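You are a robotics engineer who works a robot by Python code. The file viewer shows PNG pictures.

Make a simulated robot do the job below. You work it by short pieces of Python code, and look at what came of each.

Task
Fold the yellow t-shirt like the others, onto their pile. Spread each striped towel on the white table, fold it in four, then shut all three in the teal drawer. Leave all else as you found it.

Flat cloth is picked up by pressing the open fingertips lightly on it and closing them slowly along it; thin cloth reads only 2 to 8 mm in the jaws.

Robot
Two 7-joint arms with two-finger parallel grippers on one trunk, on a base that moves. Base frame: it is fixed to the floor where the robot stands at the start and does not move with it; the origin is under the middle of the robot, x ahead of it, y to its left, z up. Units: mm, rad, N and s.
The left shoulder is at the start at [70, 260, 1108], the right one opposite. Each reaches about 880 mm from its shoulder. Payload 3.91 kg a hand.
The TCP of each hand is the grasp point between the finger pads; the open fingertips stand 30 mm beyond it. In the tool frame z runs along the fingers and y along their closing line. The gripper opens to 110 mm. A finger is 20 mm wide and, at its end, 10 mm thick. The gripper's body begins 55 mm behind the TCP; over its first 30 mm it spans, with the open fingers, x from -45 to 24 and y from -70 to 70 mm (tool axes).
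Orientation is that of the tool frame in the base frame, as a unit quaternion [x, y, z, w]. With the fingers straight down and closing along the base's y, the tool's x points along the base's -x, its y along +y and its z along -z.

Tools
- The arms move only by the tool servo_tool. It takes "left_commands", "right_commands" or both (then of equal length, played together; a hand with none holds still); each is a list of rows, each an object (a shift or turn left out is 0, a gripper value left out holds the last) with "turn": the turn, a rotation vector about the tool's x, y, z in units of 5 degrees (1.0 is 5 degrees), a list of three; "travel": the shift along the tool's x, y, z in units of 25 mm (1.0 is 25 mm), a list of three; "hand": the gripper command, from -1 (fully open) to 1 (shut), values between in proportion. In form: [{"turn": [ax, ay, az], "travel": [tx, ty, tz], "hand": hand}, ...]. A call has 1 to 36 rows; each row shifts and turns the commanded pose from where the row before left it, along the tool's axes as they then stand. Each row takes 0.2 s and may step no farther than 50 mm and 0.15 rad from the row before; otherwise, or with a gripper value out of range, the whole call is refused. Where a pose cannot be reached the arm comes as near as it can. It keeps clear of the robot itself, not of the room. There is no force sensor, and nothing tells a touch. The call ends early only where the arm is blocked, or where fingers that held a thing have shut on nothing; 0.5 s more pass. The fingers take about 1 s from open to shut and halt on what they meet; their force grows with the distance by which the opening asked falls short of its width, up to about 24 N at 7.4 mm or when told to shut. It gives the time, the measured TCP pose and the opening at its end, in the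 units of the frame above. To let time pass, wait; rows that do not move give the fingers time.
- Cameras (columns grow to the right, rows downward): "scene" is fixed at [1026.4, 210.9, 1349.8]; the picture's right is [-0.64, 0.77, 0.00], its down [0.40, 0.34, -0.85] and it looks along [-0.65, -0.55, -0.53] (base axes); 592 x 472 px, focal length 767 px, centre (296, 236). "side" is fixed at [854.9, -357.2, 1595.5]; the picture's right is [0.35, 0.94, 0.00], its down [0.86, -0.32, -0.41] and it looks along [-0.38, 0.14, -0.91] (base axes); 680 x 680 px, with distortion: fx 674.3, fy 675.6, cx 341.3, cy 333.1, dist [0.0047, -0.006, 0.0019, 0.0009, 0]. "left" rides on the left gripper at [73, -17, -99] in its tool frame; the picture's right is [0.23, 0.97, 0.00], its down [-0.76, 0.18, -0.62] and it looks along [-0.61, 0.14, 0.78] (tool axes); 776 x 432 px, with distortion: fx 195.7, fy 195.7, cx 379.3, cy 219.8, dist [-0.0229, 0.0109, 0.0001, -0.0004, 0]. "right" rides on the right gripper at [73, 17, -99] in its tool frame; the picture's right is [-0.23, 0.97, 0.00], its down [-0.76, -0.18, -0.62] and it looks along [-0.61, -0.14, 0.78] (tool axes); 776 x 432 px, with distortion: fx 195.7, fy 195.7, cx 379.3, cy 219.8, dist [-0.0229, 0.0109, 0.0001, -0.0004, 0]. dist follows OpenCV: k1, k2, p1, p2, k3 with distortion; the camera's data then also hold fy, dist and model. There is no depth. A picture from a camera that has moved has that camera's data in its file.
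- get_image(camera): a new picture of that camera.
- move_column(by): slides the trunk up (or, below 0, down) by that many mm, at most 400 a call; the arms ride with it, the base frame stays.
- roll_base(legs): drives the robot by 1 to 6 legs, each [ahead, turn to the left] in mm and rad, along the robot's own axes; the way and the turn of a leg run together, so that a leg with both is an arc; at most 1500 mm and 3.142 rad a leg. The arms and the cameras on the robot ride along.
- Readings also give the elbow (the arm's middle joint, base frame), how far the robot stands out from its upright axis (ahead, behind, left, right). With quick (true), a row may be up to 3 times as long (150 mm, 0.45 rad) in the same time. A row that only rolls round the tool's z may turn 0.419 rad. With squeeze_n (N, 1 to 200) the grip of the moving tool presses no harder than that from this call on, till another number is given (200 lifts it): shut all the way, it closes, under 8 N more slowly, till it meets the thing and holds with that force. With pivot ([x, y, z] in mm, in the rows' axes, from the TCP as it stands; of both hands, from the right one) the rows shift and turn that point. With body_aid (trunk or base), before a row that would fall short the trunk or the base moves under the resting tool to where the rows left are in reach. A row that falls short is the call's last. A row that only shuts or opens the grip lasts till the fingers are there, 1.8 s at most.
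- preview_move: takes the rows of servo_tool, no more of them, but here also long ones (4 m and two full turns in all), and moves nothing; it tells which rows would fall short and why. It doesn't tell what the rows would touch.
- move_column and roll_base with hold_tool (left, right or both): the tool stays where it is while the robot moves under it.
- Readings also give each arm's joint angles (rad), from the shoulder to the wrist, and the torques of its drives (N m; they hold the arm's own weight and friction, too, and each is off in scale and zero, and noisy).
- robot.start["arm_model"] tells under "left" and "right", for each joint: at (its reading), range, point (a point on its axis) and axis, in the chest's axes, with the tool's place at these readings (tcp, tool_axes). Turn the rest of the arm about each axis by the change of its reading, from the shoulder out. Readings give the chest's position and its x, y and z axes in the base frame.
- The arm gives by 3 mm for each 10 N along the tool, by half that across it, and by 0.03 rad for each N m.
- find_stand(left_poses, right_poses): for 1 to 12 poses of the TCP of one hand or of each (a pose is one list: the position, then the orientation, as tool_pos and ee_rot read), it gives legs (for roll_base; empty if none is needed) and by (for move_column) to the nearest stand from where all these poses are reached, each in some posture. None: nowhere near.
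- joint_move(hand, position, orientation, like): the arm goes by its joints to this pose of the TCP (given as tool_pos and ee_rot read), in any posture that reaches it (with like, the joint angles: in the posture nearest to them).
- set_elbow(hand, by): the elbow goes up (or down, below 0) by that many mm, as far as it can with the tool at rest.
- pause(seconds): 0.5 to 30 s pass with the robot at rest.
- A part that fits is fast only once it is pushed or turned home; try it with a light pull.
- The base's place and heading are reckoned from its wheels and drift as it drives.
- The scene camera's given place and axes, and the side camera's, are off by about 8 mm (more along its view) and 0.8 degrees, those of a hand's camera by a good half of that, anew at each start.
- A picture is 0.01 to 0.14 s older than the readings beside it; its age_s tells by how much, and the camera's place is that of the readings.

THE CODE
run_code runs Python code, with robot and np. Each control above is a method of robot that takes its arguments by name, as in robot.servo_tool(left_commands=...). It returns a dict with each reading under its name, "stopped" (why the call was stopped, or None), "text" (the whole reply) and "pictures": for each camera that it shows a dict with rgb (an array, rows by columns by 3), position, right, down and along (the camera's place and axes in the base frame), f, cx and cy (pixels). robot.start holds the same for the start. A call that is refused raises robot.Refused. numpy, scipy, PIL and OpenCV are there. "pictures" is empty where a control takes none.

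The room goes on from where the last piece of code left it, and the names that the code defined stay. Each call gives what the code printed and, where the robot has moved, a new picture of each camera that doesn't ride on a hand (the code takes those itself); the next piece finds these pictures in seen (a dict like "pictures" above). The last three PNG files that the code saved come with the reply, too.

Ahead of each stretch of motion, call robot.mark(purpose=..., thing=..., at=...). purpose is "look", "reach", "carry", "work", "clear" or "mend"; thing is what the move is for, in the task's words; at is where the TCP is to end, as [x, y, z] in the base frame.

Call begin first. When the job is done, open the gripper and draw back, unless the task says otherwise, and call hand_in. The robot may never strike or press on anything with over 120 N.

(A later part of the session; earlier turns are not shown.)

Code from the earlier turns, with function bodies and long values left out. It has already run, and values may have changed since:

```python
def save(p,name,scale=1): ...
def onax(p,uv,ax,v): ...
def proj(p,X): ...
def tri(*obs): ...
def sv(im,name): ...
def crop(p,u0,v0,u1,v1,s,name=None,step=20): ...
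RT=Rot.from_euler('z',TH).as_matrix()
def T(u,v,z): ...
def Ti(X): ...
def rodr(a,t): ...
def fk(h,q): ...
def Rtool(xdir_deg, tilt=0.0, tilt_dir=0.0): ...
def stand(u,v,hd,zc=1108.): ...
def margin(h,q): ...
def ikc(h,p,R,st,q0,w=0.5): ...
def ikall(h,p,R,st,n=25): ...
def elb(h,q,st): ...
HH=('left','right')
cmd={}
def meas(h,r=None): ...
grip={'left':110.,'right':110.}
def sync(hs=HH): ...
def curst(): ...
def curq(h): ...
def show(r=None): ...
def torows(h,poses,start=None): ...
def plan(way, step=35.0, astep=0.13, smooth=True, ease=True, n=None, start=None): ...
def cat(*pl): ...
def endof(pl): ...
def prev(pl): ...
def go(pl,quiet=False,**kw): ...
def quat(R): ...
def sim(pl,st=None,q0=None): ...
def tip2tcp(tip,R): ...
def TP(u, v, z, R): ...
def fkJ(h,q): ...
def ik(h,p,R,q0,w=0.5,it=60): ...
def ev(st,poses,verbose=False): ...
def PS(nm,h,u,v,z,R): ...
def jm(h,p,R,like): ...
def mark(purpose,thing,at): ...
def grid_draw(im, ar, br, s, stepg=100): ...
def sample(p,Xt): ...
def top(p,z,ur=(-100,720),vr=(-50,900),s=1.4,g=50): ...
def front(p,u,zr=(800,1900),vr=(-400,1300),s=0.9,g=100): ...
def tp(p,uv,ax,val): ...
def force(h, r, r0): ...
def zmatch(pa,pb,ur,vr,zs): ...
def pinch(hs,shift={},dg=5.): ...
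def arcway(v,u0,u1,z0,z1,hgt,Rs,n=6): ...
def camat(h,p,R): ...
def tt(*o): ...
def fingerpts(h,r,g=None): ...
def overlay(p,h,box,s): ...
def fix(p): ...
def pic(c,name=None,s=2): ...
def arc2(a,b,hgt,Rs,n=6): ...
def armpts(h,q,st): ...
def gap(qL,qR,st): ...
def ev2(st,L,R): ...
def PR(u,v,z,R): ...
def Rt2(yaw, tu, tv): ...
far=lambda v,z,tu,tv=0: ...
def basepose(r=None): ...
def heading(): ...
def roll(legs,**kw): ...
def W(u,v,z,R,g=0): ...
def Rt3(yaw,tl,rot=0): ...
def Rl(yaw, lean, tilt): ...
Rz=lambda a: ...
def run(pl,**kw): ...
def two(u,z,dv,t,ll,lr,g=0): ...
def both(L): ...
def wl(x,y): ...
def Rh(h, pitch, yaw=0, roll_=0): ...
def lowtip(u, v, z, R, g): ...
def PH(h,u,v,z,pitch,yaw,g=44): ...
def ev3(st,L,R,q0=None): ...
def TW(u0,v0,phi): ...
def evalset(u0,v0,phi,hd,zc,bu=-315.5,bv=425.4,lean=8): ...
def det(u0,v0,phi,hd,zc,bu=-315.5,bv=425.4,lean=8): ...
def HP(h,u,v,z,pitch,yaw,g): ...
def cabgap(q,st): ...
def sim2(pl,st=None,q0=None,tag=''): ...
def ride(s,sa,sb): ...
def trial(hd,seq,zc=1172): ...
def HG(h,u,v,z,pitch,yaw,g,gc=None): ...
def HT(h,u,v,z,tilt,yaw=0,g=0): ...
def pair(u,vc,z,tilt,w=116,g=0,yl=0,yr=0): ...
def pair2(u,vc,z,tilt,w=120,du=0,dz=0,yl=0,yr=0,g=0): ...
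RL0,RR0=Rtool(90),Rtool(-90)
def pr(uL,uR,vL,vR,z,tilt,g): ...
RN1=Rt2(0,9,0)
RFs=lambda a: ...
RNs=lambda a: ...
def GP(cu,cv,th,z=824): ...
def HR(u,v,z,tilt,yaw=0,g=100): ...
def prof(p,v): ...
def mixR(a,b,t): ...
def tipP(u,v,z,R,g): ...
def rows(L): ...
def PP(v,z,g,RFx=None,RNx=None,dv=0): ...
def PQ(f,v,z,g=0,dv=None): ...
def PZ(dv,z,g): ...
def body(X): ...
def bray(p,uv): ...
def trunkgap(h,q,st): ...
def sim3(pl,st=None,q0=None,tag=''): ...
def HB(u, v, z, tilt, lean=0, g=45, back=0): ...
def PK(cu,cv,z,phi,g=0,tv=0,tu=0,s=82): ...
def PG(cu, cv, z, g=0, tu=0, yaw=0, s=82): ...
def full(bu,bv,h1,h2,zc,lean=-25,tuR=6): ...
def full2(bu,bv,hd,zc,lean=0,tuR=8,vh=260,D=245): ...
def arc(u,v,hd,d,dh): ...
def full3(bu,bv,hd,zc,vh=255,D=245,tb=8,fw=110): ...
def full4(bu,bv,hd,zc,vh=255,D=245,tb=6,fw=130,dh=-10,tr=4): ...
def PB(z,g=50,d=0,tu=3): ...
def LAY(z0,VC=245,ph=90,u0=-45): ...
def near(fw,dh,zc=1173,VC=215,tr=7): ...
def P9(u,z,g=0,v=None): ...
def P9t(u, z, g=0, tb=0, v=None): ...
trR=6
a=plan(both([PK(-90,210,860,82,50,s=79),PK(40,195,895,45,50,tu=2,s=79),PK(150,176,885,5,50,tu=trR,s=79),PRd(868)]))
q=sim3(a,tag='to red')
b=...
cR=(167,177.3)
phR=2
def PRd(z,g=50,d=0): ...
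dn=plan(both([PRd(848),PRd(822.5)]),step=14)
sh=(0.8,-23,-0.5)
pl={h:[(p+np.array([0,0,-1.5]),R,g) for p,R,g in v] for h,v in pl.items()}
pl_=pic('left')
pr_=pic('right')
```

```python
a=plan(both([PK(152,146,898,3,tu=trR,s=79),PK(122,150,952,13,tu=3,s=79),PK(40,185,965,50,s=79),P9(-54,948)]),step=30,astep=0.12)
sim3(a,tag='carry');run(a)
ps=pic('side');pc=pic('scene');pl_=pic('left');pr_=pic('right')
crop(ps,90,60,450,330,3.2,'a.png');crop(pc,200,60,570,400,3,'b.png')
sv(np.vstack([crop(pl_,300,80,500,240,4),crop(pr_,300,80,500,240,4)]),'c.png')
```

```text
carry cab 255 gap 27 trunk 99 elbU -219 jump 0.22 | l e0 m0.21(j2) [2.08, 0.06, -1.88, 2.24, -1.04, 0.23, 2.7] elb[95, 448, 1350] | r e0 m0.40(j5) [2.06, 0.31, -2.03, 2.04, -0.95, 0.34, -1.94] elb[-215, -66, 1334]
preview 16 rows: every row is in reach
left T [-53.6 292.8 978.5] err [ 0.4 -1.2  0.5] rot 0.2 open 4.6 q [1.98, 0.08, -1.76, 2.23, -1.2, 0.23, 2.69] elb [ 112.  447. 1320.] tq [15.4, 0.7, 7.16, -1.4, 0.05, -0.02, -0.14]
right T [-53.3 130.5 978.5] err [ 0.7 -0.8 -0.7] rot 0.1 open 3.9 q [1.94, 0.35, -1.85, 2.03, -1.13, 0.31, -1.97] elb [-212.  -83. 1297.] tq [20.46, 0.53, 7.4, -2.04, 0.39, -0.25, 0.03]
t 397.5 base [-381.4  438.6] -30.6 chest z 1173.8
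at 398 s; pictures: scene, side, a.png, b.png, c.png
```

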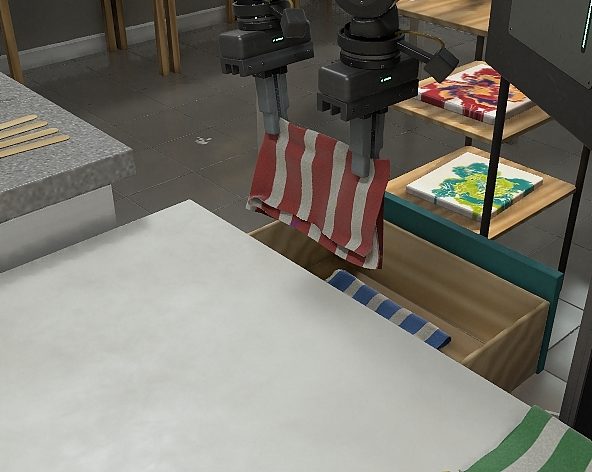

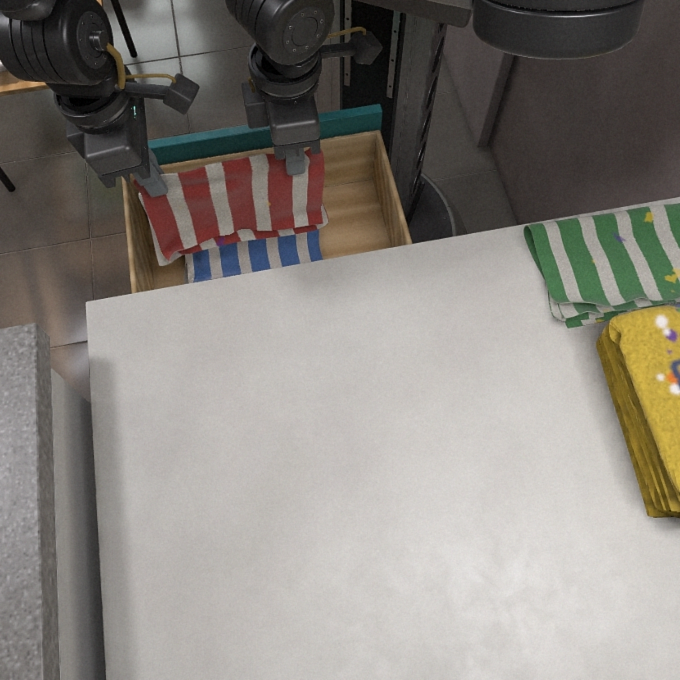

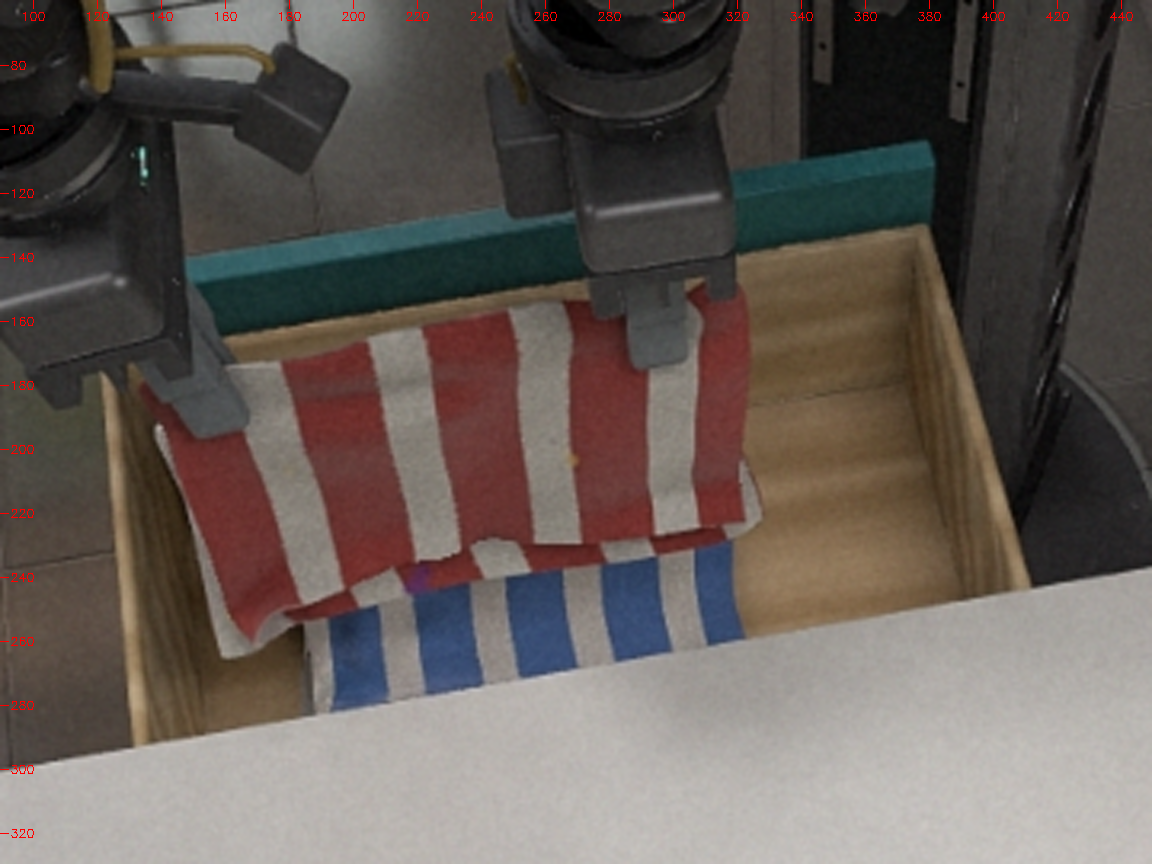

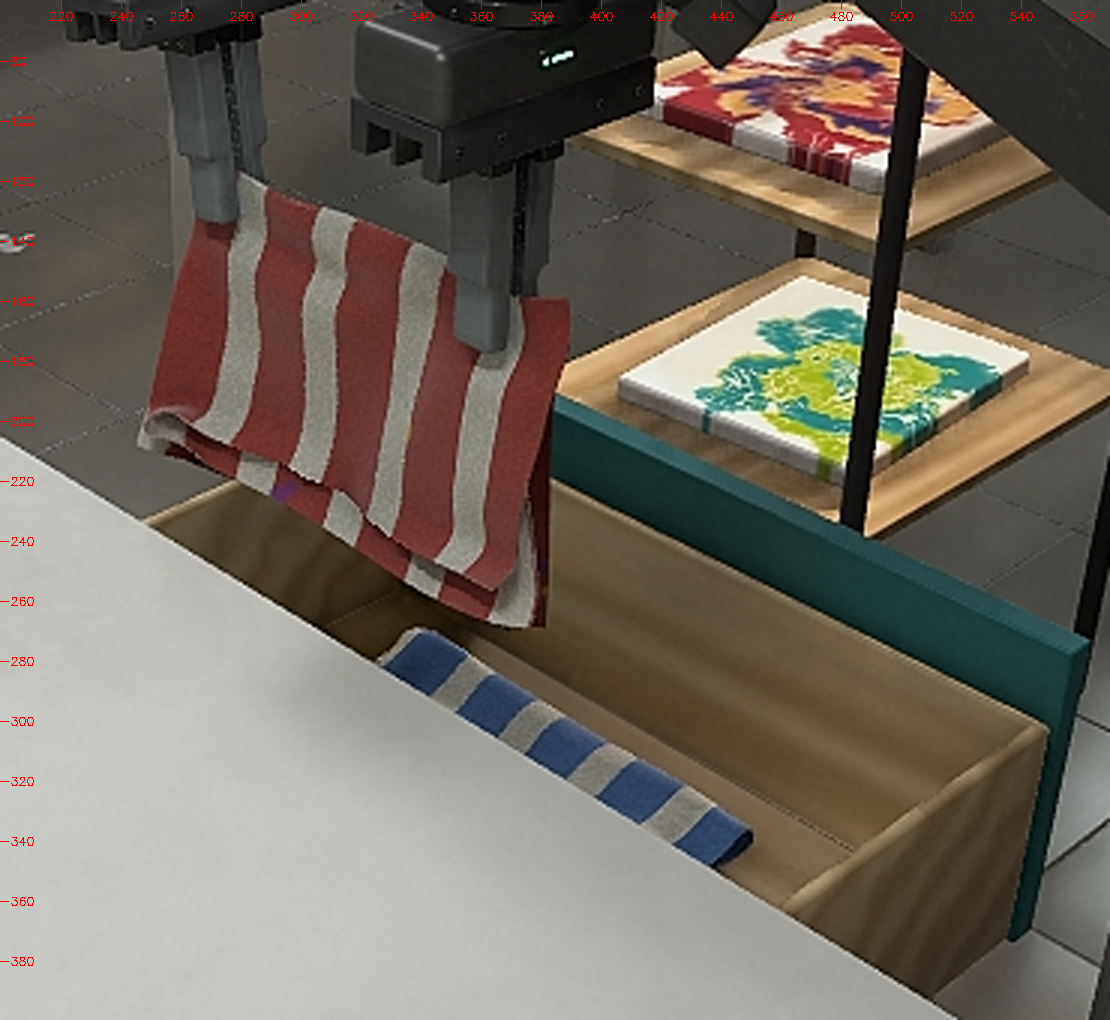

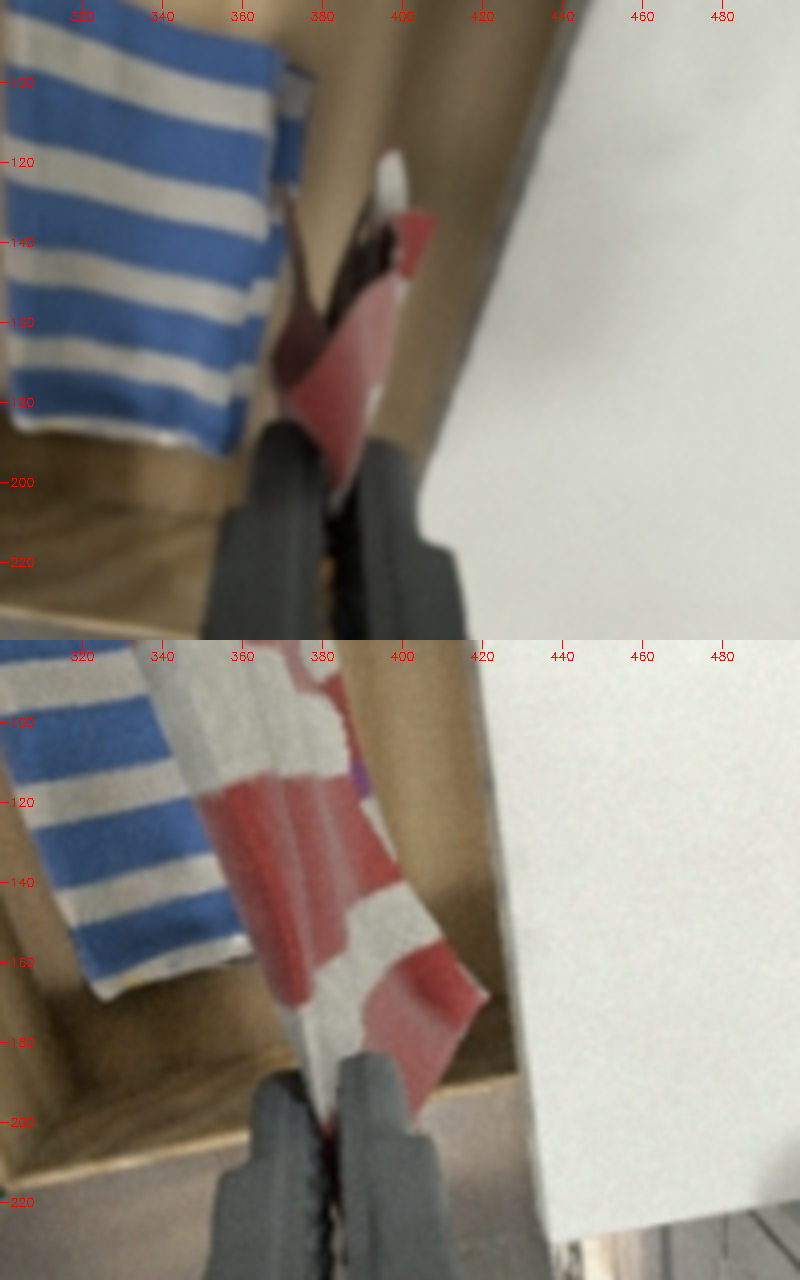

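```python
VC=220
b=plan(both([P9t(-58,865),P9t(-64,806),P9t(-74,777),P9t(-102,749,0,1),P9t(-140,719,0,3),P9t(-176,696,0,6)]),step=27)
sim3(b,tag='lay');run(b)
ps=pic('side');pc=pic('scene');pl_=pic('left');pr_=pic('right')
sv(np.vstack([crop(pl_,290,90,560,290,3.6),crop(pr_,290,40,560,240,3.6)]),'b.png')
sv(np.hstack([top(pl_,660,(-240,20),(80,380),2.4,20),top(pr_,660,(-240,20),(80,380),2.4,20)]),'c.png')
```

```text
lay cab 255 gap 31 trunk 90 elbU -208 jump 0.13 | l e0 m0.23(j2) [1.32, -0.17, -2.08, 1.99, -1.14, -0.37, 2.66] elb[66, 367, 1067] | r e0 m0.40(j3) [1.43, 0.37, -2.16, 2.06, -0.95, -0.24, -2.08] elb[-208, -99, 1104]
preview 13 rows: every row is in reach
left T [-172.7  297.9  726.4] err [ 0.2 -1.1  0.6] rot 0.2 open 4.6 q [1.32, -0.17, -2.08, 1.99, -1.14, -0.37, 2.66] elb [  66.  366. 1068.] tq [14.49, -4.06, 7.61, 2.5, 0.21, 0.0, -0.06]
right T [-171.9  135.3  726.2] err [ 1.  -1.  -0.8] rot 0.3 open 3.9 q [1.42, 0.37, -2.16, 2.05, -0.95, -0.24, -2.09] elb [-210. -101. 1104.] tq [19.63, -0.88, 5.61, 2.3, 0.06, 0.13, 0.14]
t 401.6 base [-381.4  438.6] -30.6 chest z 1173.7
at 402 s; pictures: scene, side, b.png, c.png
```

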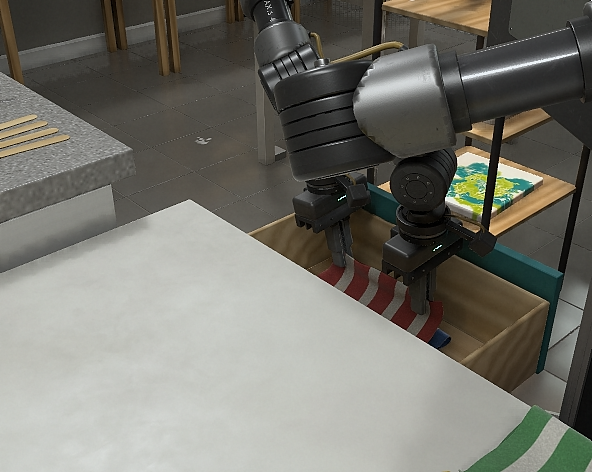

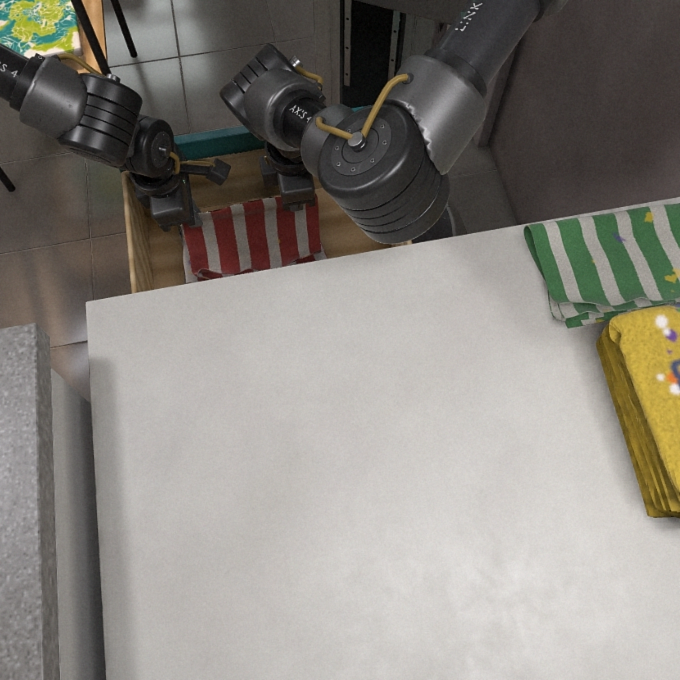

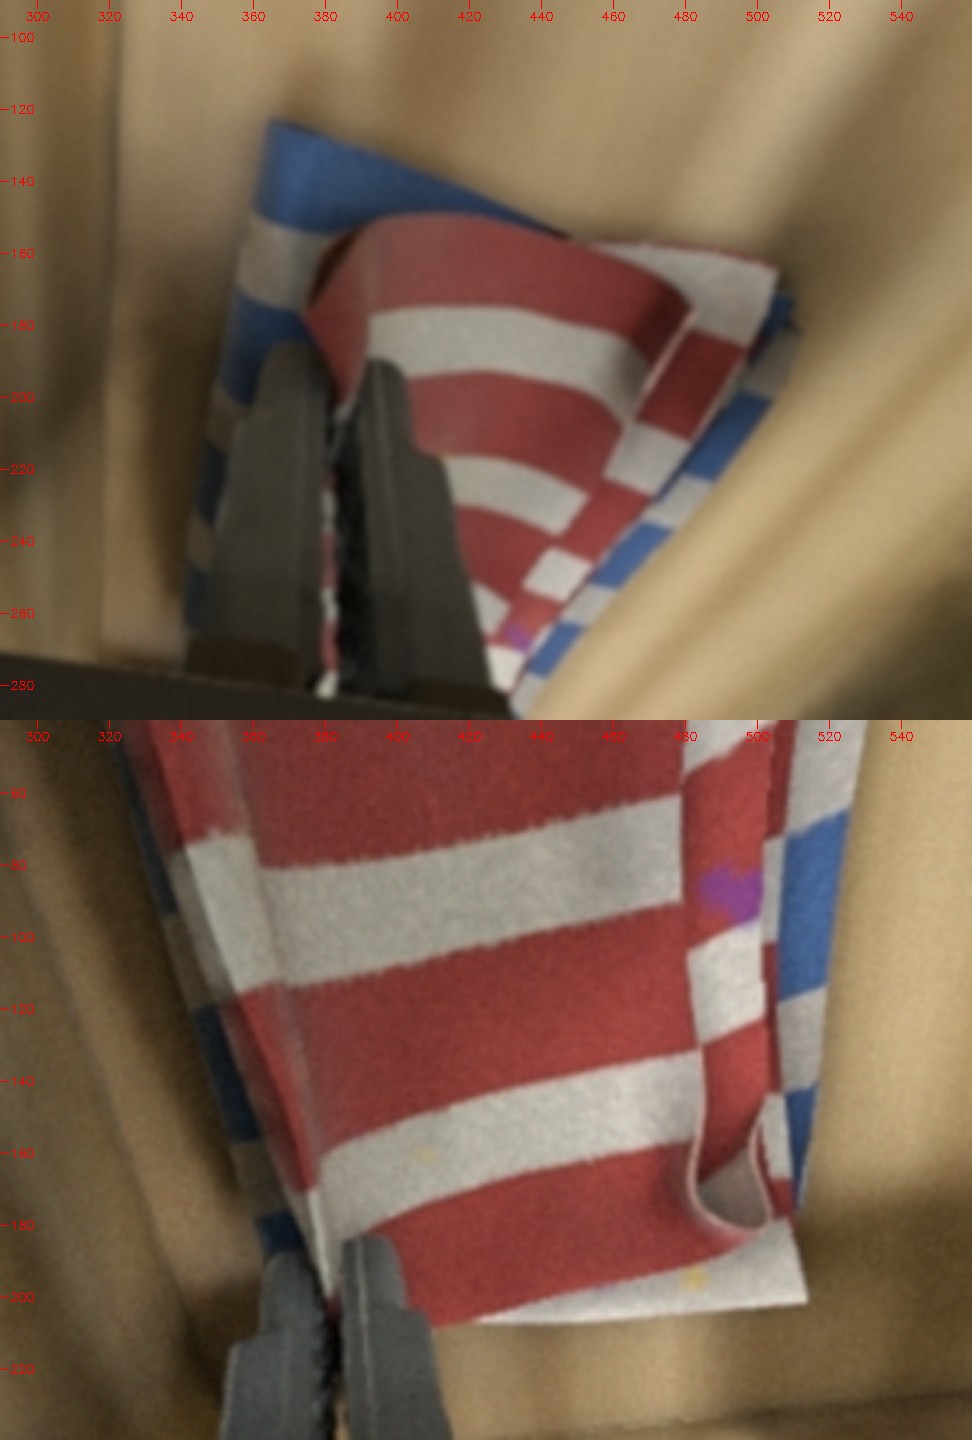

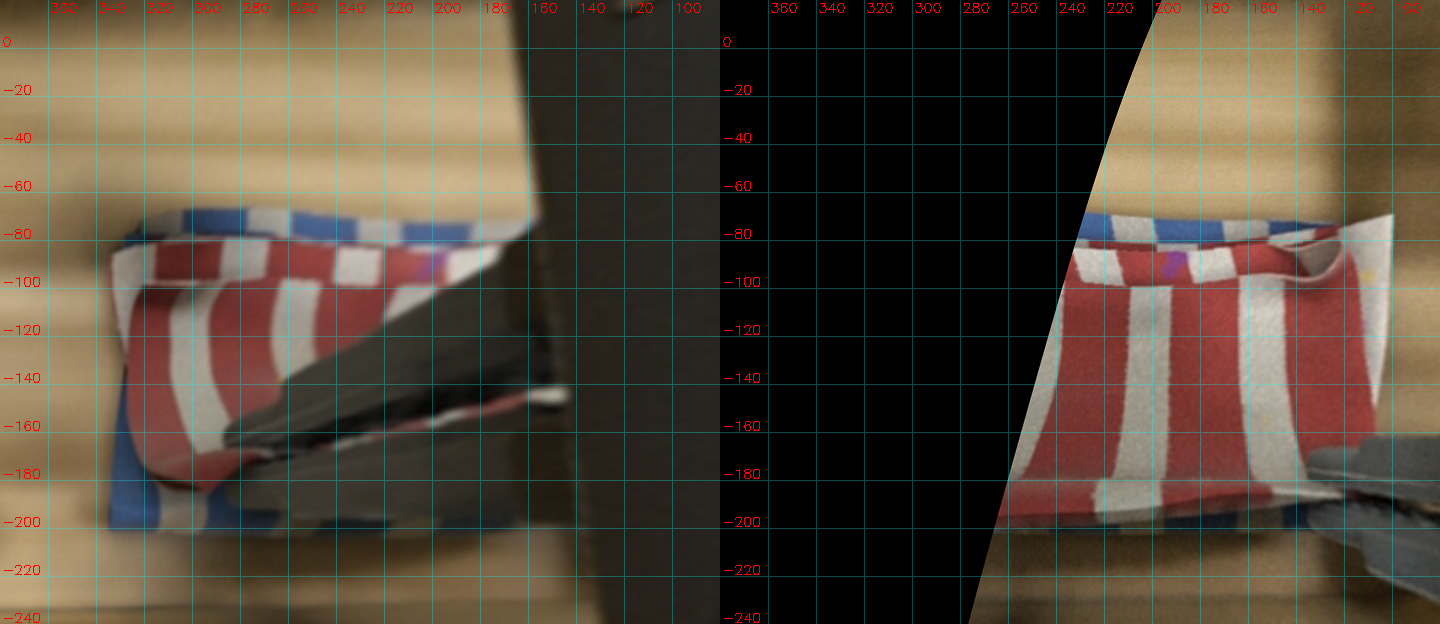

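```python
mark('clear','red striped towel',P9(-140,800)[0][0])
p2=both([P9t(-178,690,0,7),P9t(-180,688,14,8),P9t(-185,687,32,11),P9t(-188,687,46,13),P9t(-189,688,46,14),P9t(-189,698,46,14)])
p3=plan(both([P9t(-184,740,48,8),P9t(-140,805,50,1)]),start=endof(p2),step=30)
sim3(cat(p2,p3));run(cat(p2,p3))
ps=pic('side');pl_=pic('left');pr_=pic('right')
sv(top(ps,830,(-20,260),(480,850),3,25),'a.png')
sv(np.vstack([crop(pl_,270,60,540,260,3.6),crop(pr_,270,40,540,240,3.6)]),'b.png')
sv(np.hstack([top(pl_,665,(-240,20),(80,380),2.4,20),top(pr_,665,(-240,20),(80,380),2.4,20)]),'c.png')
```

```text
cab 255 gap 31 trunk 67 elbU -209 jump 0.16 | l e0 m0.11(j7) [1.66, -0.19, -1.97, 2.22, -1.16, -0.17, 2.89] elb[73, 353, 1194] | r e0 m0.28(j4) [1.66, 0.39, -2.03, 2.23, -1.04, -0.12, -1.92] elb[-208, -108, 1191]
preview 11 rows: every row is in reach
left T [-139.2  298.1  835.1] err [ 0.2 -0.9  0.1] rot 0.4 open 49.2 q [1.62, -0.17, -1.93, 2.22, -1.22, -0.17, 2.88] elb [  79.  357. 1180.] tq [14.21, -1.45, 7.08, 0.91, -0.03, -0.05, -0.16]
right T [-139.2  134.9  835.2] err [ 0.3 -1.4 -1. ] rot 0.4 open 49.0 q [1.66, 0.39, -2.03, 2.22, -1.04, -0.11, -1.92] elb [-208. -107. 1191.] tq [19.25, -0.93, 5.94, 0.79, 0.34, -0.16, 0.1]
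t 404.4 base [-381.4  438.6] -30.6 chest z 1173.0
at 404 s; pictures: scene, side, a.png, b.png, c.png
```

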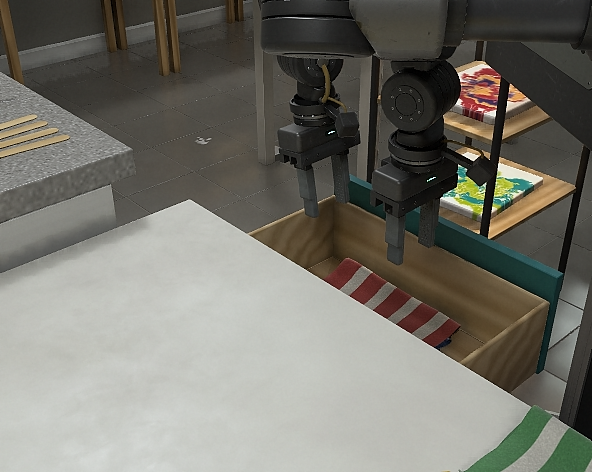

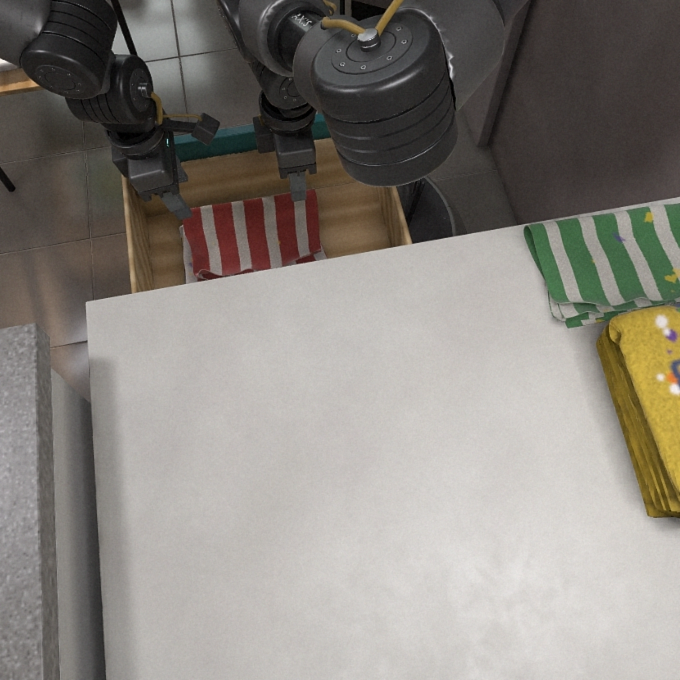

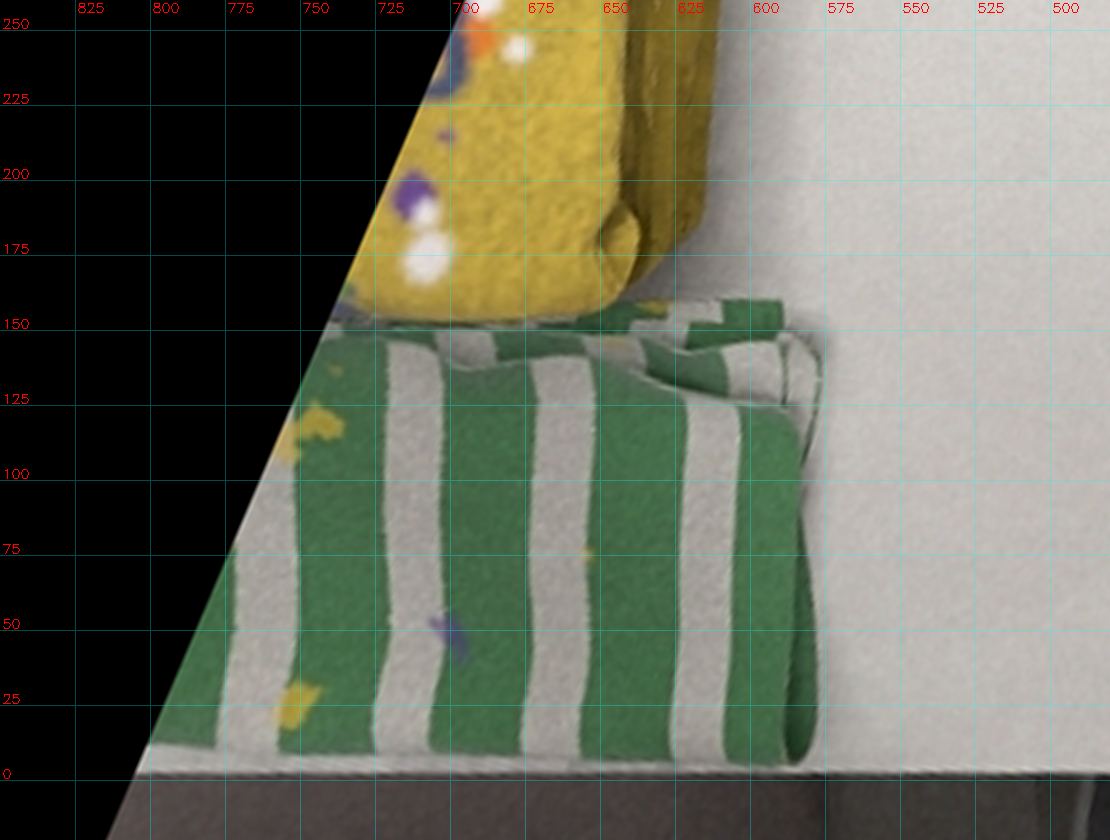

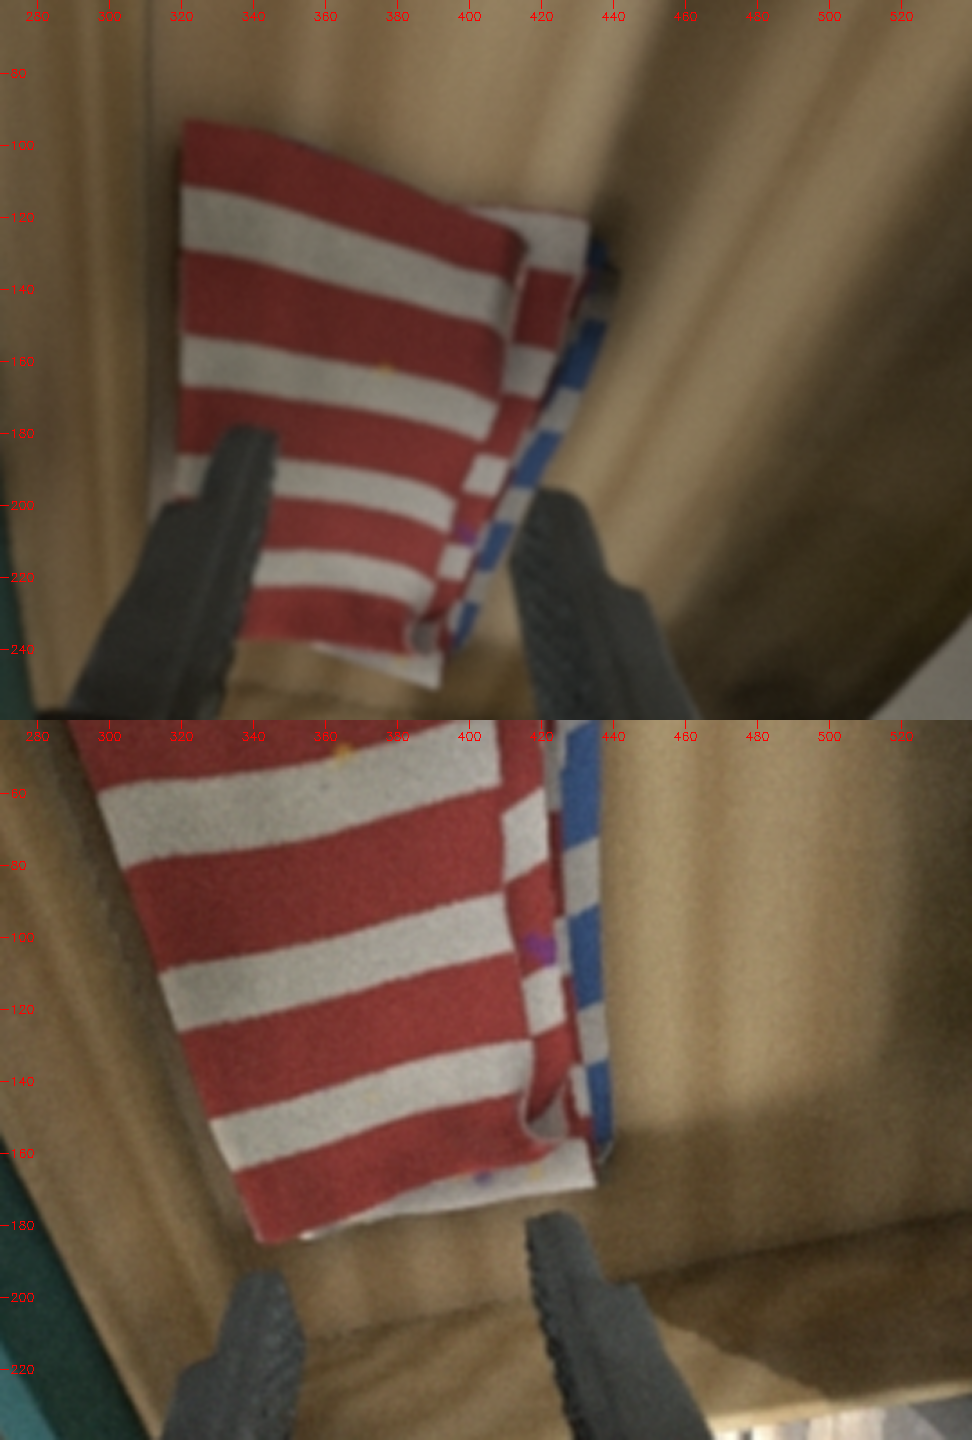

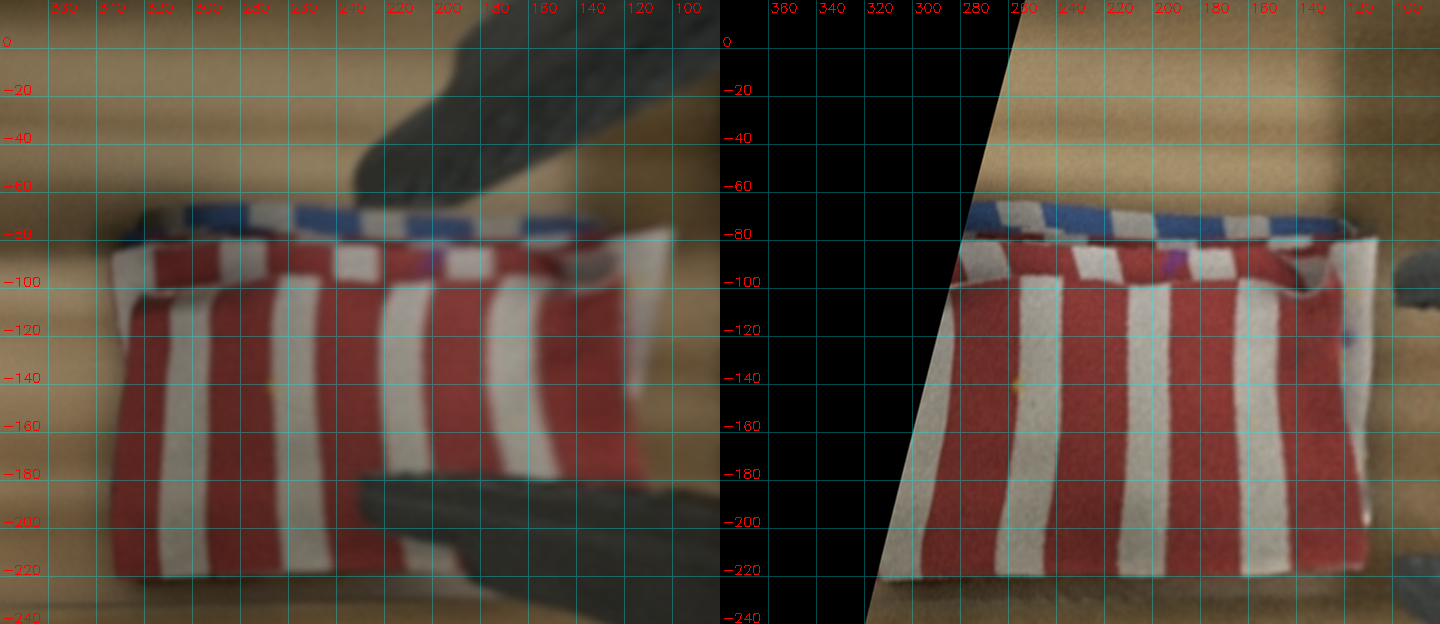

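```python
def rest(back,yawS,tuS,tiltC):
    S2=arc(-381.4,438.6,-30.6,-back,0);st=stand(*S2,1173);print('=====',np.round(S2),yawS,tuS,tiltC)
    cur={h:(cmd[h][0],cmd[h][1],grip[h]) for h in HH};s0=ride(cur,curst(),st)
    RS=Rt2(yawS,tuS,0);Rw=W(-20,150,880,Rz(90)@RN1,50)
    f=plan(both([(W(40,400,900,mixR(s0['left'][1],RS,0.5),60),W(-60,150,880,Rz(90)@RN1,50)),(W(82,640,870,RS,60),Rw),(W(82,640,824,RS,60),Rw),(W(105,310,824,RS,60),W(10,130,880,Rz(90)@RN1,50))]),start=s0)
    q=sim3(f,st,None,'slide')
    f=plan(both([(W(90,350,870,mixR(RS,RL0,0.5),55),W(30,190,875,Rz(90)@RN1,50)),PK(50,360,868,90,50,s=79),PK(50,360,823,90,50,s=79),PK(75,360,823,90,s=79),PK(70,350,950,90,s=79),P9t(-58,945),P9t(-66,815),P9t(-176,712,0,4),P9t(-189,706,46,10),P9t(-150,830,46,0)]),start=endof(f));q=sim3(f,st,q,'green')
    Lw=W(60,480,950,Rt2(40,0,0),46)
    f=plan(both([(W(-30,400,900,Rt2(70,0,0),46),W(-230,200,835,Rt2(45,-tiltC*0.7,0),20)),(Lw,W(-285,246,815,Rt2(0,-tiltC,0),10)),(Lw,W(-285,246,765,Rt2(0,-tiltC,0),10)),(Lw,W(-130,246,765,Rt2(0,0,0),10)),(Lw,W(-10,246,765,Rt2(0,12,0),10))]),start=endof(f));q=sim3(f,st,q,'close')
rest(0,0,-8,25);rest(0,30,-8,28);rest(100,90,0,10);rest(135,90,0,4)
```

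```text
===== [-381.  439.  -31.] 0 -8 25
slide cab 78 gap 33 trunk 89 elbU -202 jump 0.19 | l e0 m0.06(j4) [1.74, 0.32, -2.07, 1.77, -1.05, 0.21, 0.39] elb[173, 523, 1222] | r e0 m0.29(j4) [1.84, 0.22, -2.01, 1.75, -1.02, 0.28, -2.13] elb[-167, -54, 1260]
green cab 253 gap 31 trunk 59 elbU -213 jump 0.17 | l e0 m0.02(j7) [1.71, -0.23, -1.9, 2.26, -1.2, -0.12, 2.98] elb[62, 345, 1214] | r e0 m0.19(j4) [1.73, 0.42, -2.02, 2.33, -1.03, -0.11, -1.85] elb[-213, -111, 1216]
close cab 244 gap 32 trunk 43 elbU -204 jump 0.37 | l e8 m0.02(j3) [2.41, 0.5, -2.52, 2.49, -0.75, 0.13, 1.35] elb[107, 644, 1411] | r e0 m0.07(j4) [1.6, -0.09, -2.06, 1.88, -1.06, -0.33, -0.18] elb[-100, 41, 1168]
===== [-381.  439.  -31.] 30 -8 28
slide cab 78 gap 32 trunk 89 elbU -202 jump 0.16 | l e0 m0.06(j4) [1.74, 0.32, -2.07, 1.77, -1.05, 0.21, 0.91] elb[173, 523, 1222] | r e0 m0.29(j4) [1.84, 0.22, -2.01, 1.75, -1.02, 0.28, -2.13] elb[-167, -54, 1260]
green cab 253 gap 31 trunk 59 elbU -213 jump 0.18 | l e0 m0.02(j7) [1.71, -0.23, -1.9, 2.26, -1.2, -0.12, 2.98] elb[62, 345, 1214] | r e0 m0.19(j4) [1.73, 0.42, -2.03, 2.33, -1.03, -0.11, -1.85] elb[-213, -111, 1216]
close cab 244 gap 31 trunk 47 elbU -203 jump 0.43 | l e8 m0.02(j3) [2.41, 0.5, -2.52, 2.49, -0.75, 0.13, 1.35] elb[107, 644, 1411] | r e0 m0.10(j4) [1.6, -0.09, -2.06, 1.88, -1.06, -0.33, -0.18] elb[-100, 41, 1168]
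===== [-467.  490.  -31.] 90 0 10
slide cab 49 gap 36 trunk 89 elbU -289 jump 0.16 | l e0 m0.15(j7) [1.74, 0.18, -2.13, 1.4, -1.07, 0.25, 1.77] elb[69, 525, 1219] | r e0 m0.31(j4) [1.81, 0.08, -2.12, 1.25, -1.02, 0.51, -2.43] elb[-222, 37, 1249]
green cab 203 gap 29 trunk 80 elbU -299 jump 0.18 | l e0 m0.30(j2) [1.76, -0.1, -1.98, 2.0, -1.1, 0.0, 2.59] elb[10, 434, 1232] | r e0 m0.05(j2) [1.74, 0.42, -2.04, 1.97, -1.02, 0.09, -2.16] elb[-300, -60, 1221]
close cab 185 gap 32 trunk 104 elbU -296 jump 0.20 | l e0 m0.33(j4) [2.16, 0.6, -2.2, 2.12, -1.1, 0.27, 1.09] elb[66, 701, 1338] | r e0 m0.14(j4) [1.62, -0.06, -2.1, 1.55, -0.94, -0.13, -0.49] elb[-190, 82, 1174]
===== [-498.  507.  -31.] 90 0 4
slide cab 42 gap 35 trunk 91 elbU -319 jump 0.18 | l e0 m0.16(j7) [1.71, 0.12, -2.16, 1.19, -1.08, 0.34, 1.65] elb[30, 521, 1210] | r e0 m0.32(j4) [1.79, -0.0, -2.19, 1.01, -1.04, 0.64, -2.56] elb[-235, 81, 1237]
green cab 186 gap 28 trunk 73 elbU -322 jump 0.26 | l e0 m0.32(j2) [1.77, -0.07, -2.0, 1.89, -1.09, 0.05, 2.47] elb[-14, 459, 1233] | r e22 m0.02(j2) [1.74, 0.39, -2.04, 1.82, -1.02, 0.15, -2.26] elb[-323, -36, 1220]
close cab 180 gap 32 trunk 114 elbU -322 jump 0.20 | l e0 m0.35(j3) [2.13, 0.56, -2.2, 1.97, -1.11, 0.31, 0.99] elb[39, 703, 1333] | r e0 m0.16(j4) [1.6, -0.07, -2.09, 1.41, -0.94, -0.06, -0.61] elb[-219, 102, 1169]
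at 404 s; pictures: none, as the robot has not moved
```

```python
mark('reach','green striped towel',TP(82,645,824,RL0))
RR9=Rz(90)@RN1
a=plan(both([(W(-90,305,860,RL0,52),W(-90,135,860,RR9,50)),(W(60,360,905,RL0,56),W(0,115,885,RR9,50)),(W(168,594,925,RL0,60),W(70,95,890,RR9,50))]),step=38)
q=sim3(a,tag='out');run(a,quiet=True)
r=roll([[-100,0]]);show()
pl_=pic('left');save(pl_,'a.png',1.6);sv(top(pl_,828,(-20,260),(480,850),3,25),'b.png')
```

```text
out cab 119 gap 34 trunk 82 elbU -207 jump 0.12 | l e0 m0.12(j7) [2.25, 1.08, -2.32, 2.23, -1.28, 0.16, 1.59] elb[119, 818, 1281] | r e0 m0.30(j4) [1.84, 0.13, -2.06, 1.41, -1.04, 0.45, -2.35] elb[-150, -28, 1259]
preview 15 rows: every row is in reach
left T [ 83.8 645.5 954.4] err [0. 0. 0.] rot 0.0 open 58.2 q [2.14, 1.12, -2.14, 2.22, -1.38, 0.16, 1.59] elb [  38.  874. 1260.] tq [11.15, -9.64, 7.5, -0.98, -0.12, -0.12, -0.16]
right T [-10.8 142.  919.7] err [0. 0. 0.] rot 0.0 open 49.0 q [1.82, 0.13, -2.02, 1.39, -1.09, 0.43, -2.37] elb [-232.   22. 1252.] tq [24.46, -0.03, 6.44, -2.34, 0.26, 0.08, 0.07]
t 409.7 base [-471.8  490.6] -30.3 chest z 1172.5
at 410 s; pictures: scene, side, a.png, b.png
```

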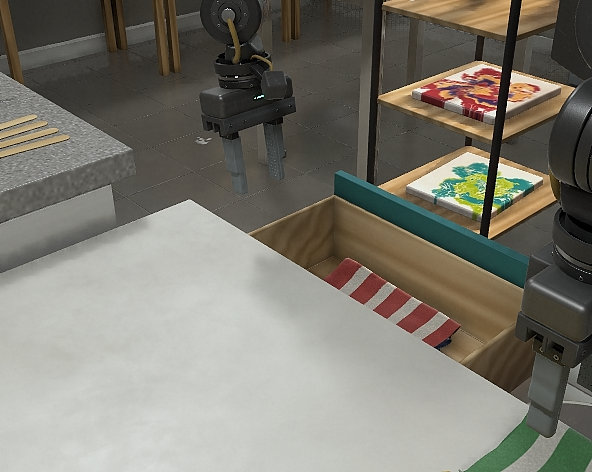

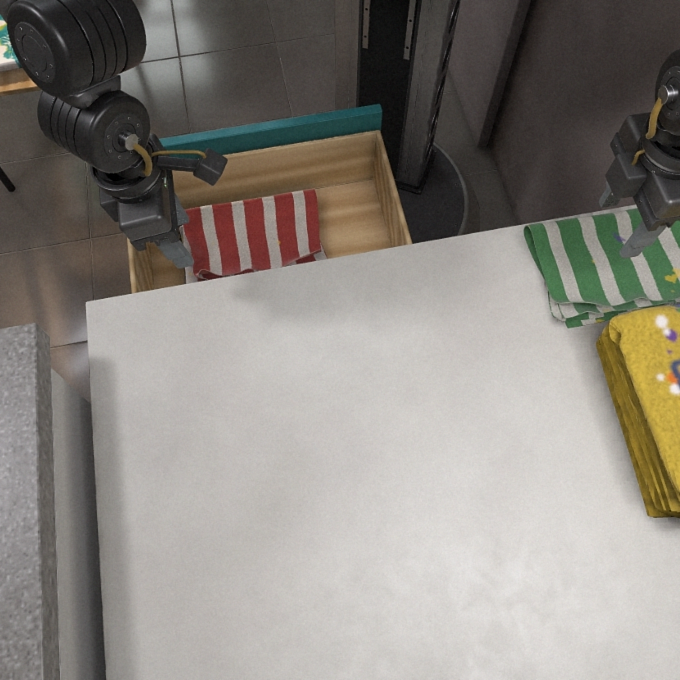

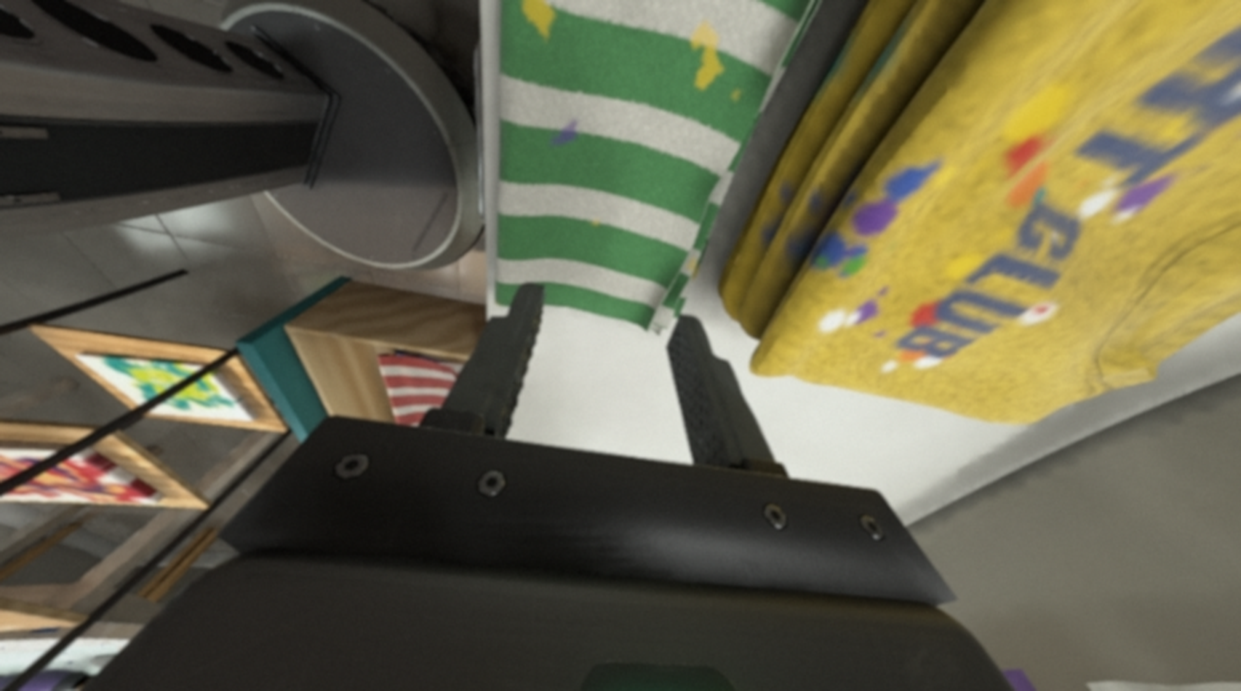

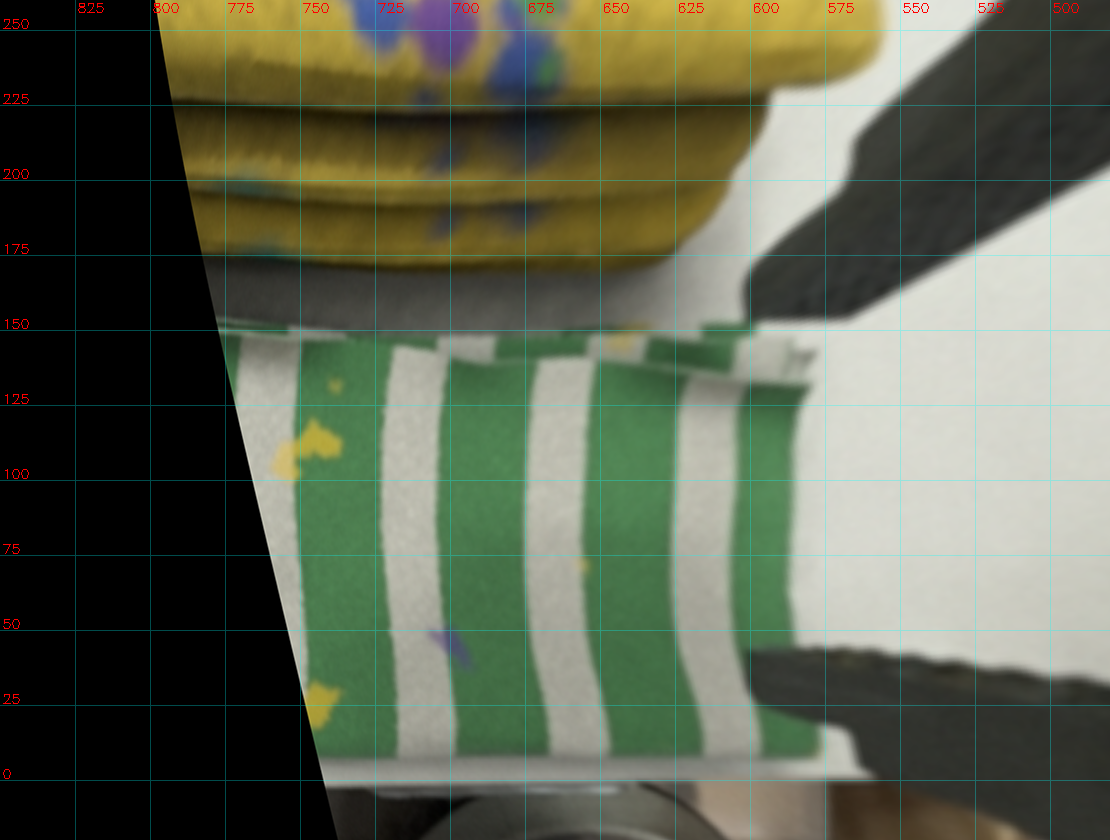

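```python
dn=plan({'left':[W(79,650,850,RL0,60),W(79,650,823,RL0,60)]},step=24)
q=sim3(dn,tag='dn')
sl=plan({'left':[W(79,560,823,RL0,60),W(81,450,823,RL0,60),W(100,290,823,RL0,60)]},step=24,start=endof(dn));sim3(sl,None,q,'slide')
assert prev(cat(dn,sl))
go(dn)
ez=((meas('left')[0]-cmd['left'][0])@RT)[2];print(ez)
pl_=pic('left');save(pl_,'a.png',1.6)
```

```text
dn cab 31 gap 368 trunk 241 elbU 37 jump 0.16 | l e0 m0.19(j5) [1.88, 1.11, -2.24, 2.16, -1.17, -0.1, 1.53] elb[55, 863, 1213]
slide cab 60 gap 42 trunk 137 elbU 60 jump 0.10 | l e0 m0.30(j5) [1.74, 0.13, -2.14, 1.35, -1.06, 0.28, 1.78] elb[62, 505, 1218]
preview 23 rows: every row is in reach
left T [ 78.3 650.6 854. ] err [-0.7  0.6  1. ] rot 0.3 open 58.2 q [1.88, 1.11, -2.22, 2.16, -1.18, -0.09, 1.53] elb [  52.  864. 1211.] tq [10.61, -6.02, 6.39, 1.2, 0.06, -0.22, -0.06]
right T [-11.9 142.4 920.7] err [-1.2  0.3  1. ] rot 0.1 open 49.0 q [1.82, 0.13, -2.02, 1.39, -1.09, 0.43, -2.37] elb [-232.   22. 1252.] tq [24.03, 0.39, 6.45, -2.27, 0.29, -0.08, 0.07]
t 411.4 base [-471.8  490.6] -30.3 chest z 1171.6
1.0
at 411 s; pictures: scene, side, a.png
```

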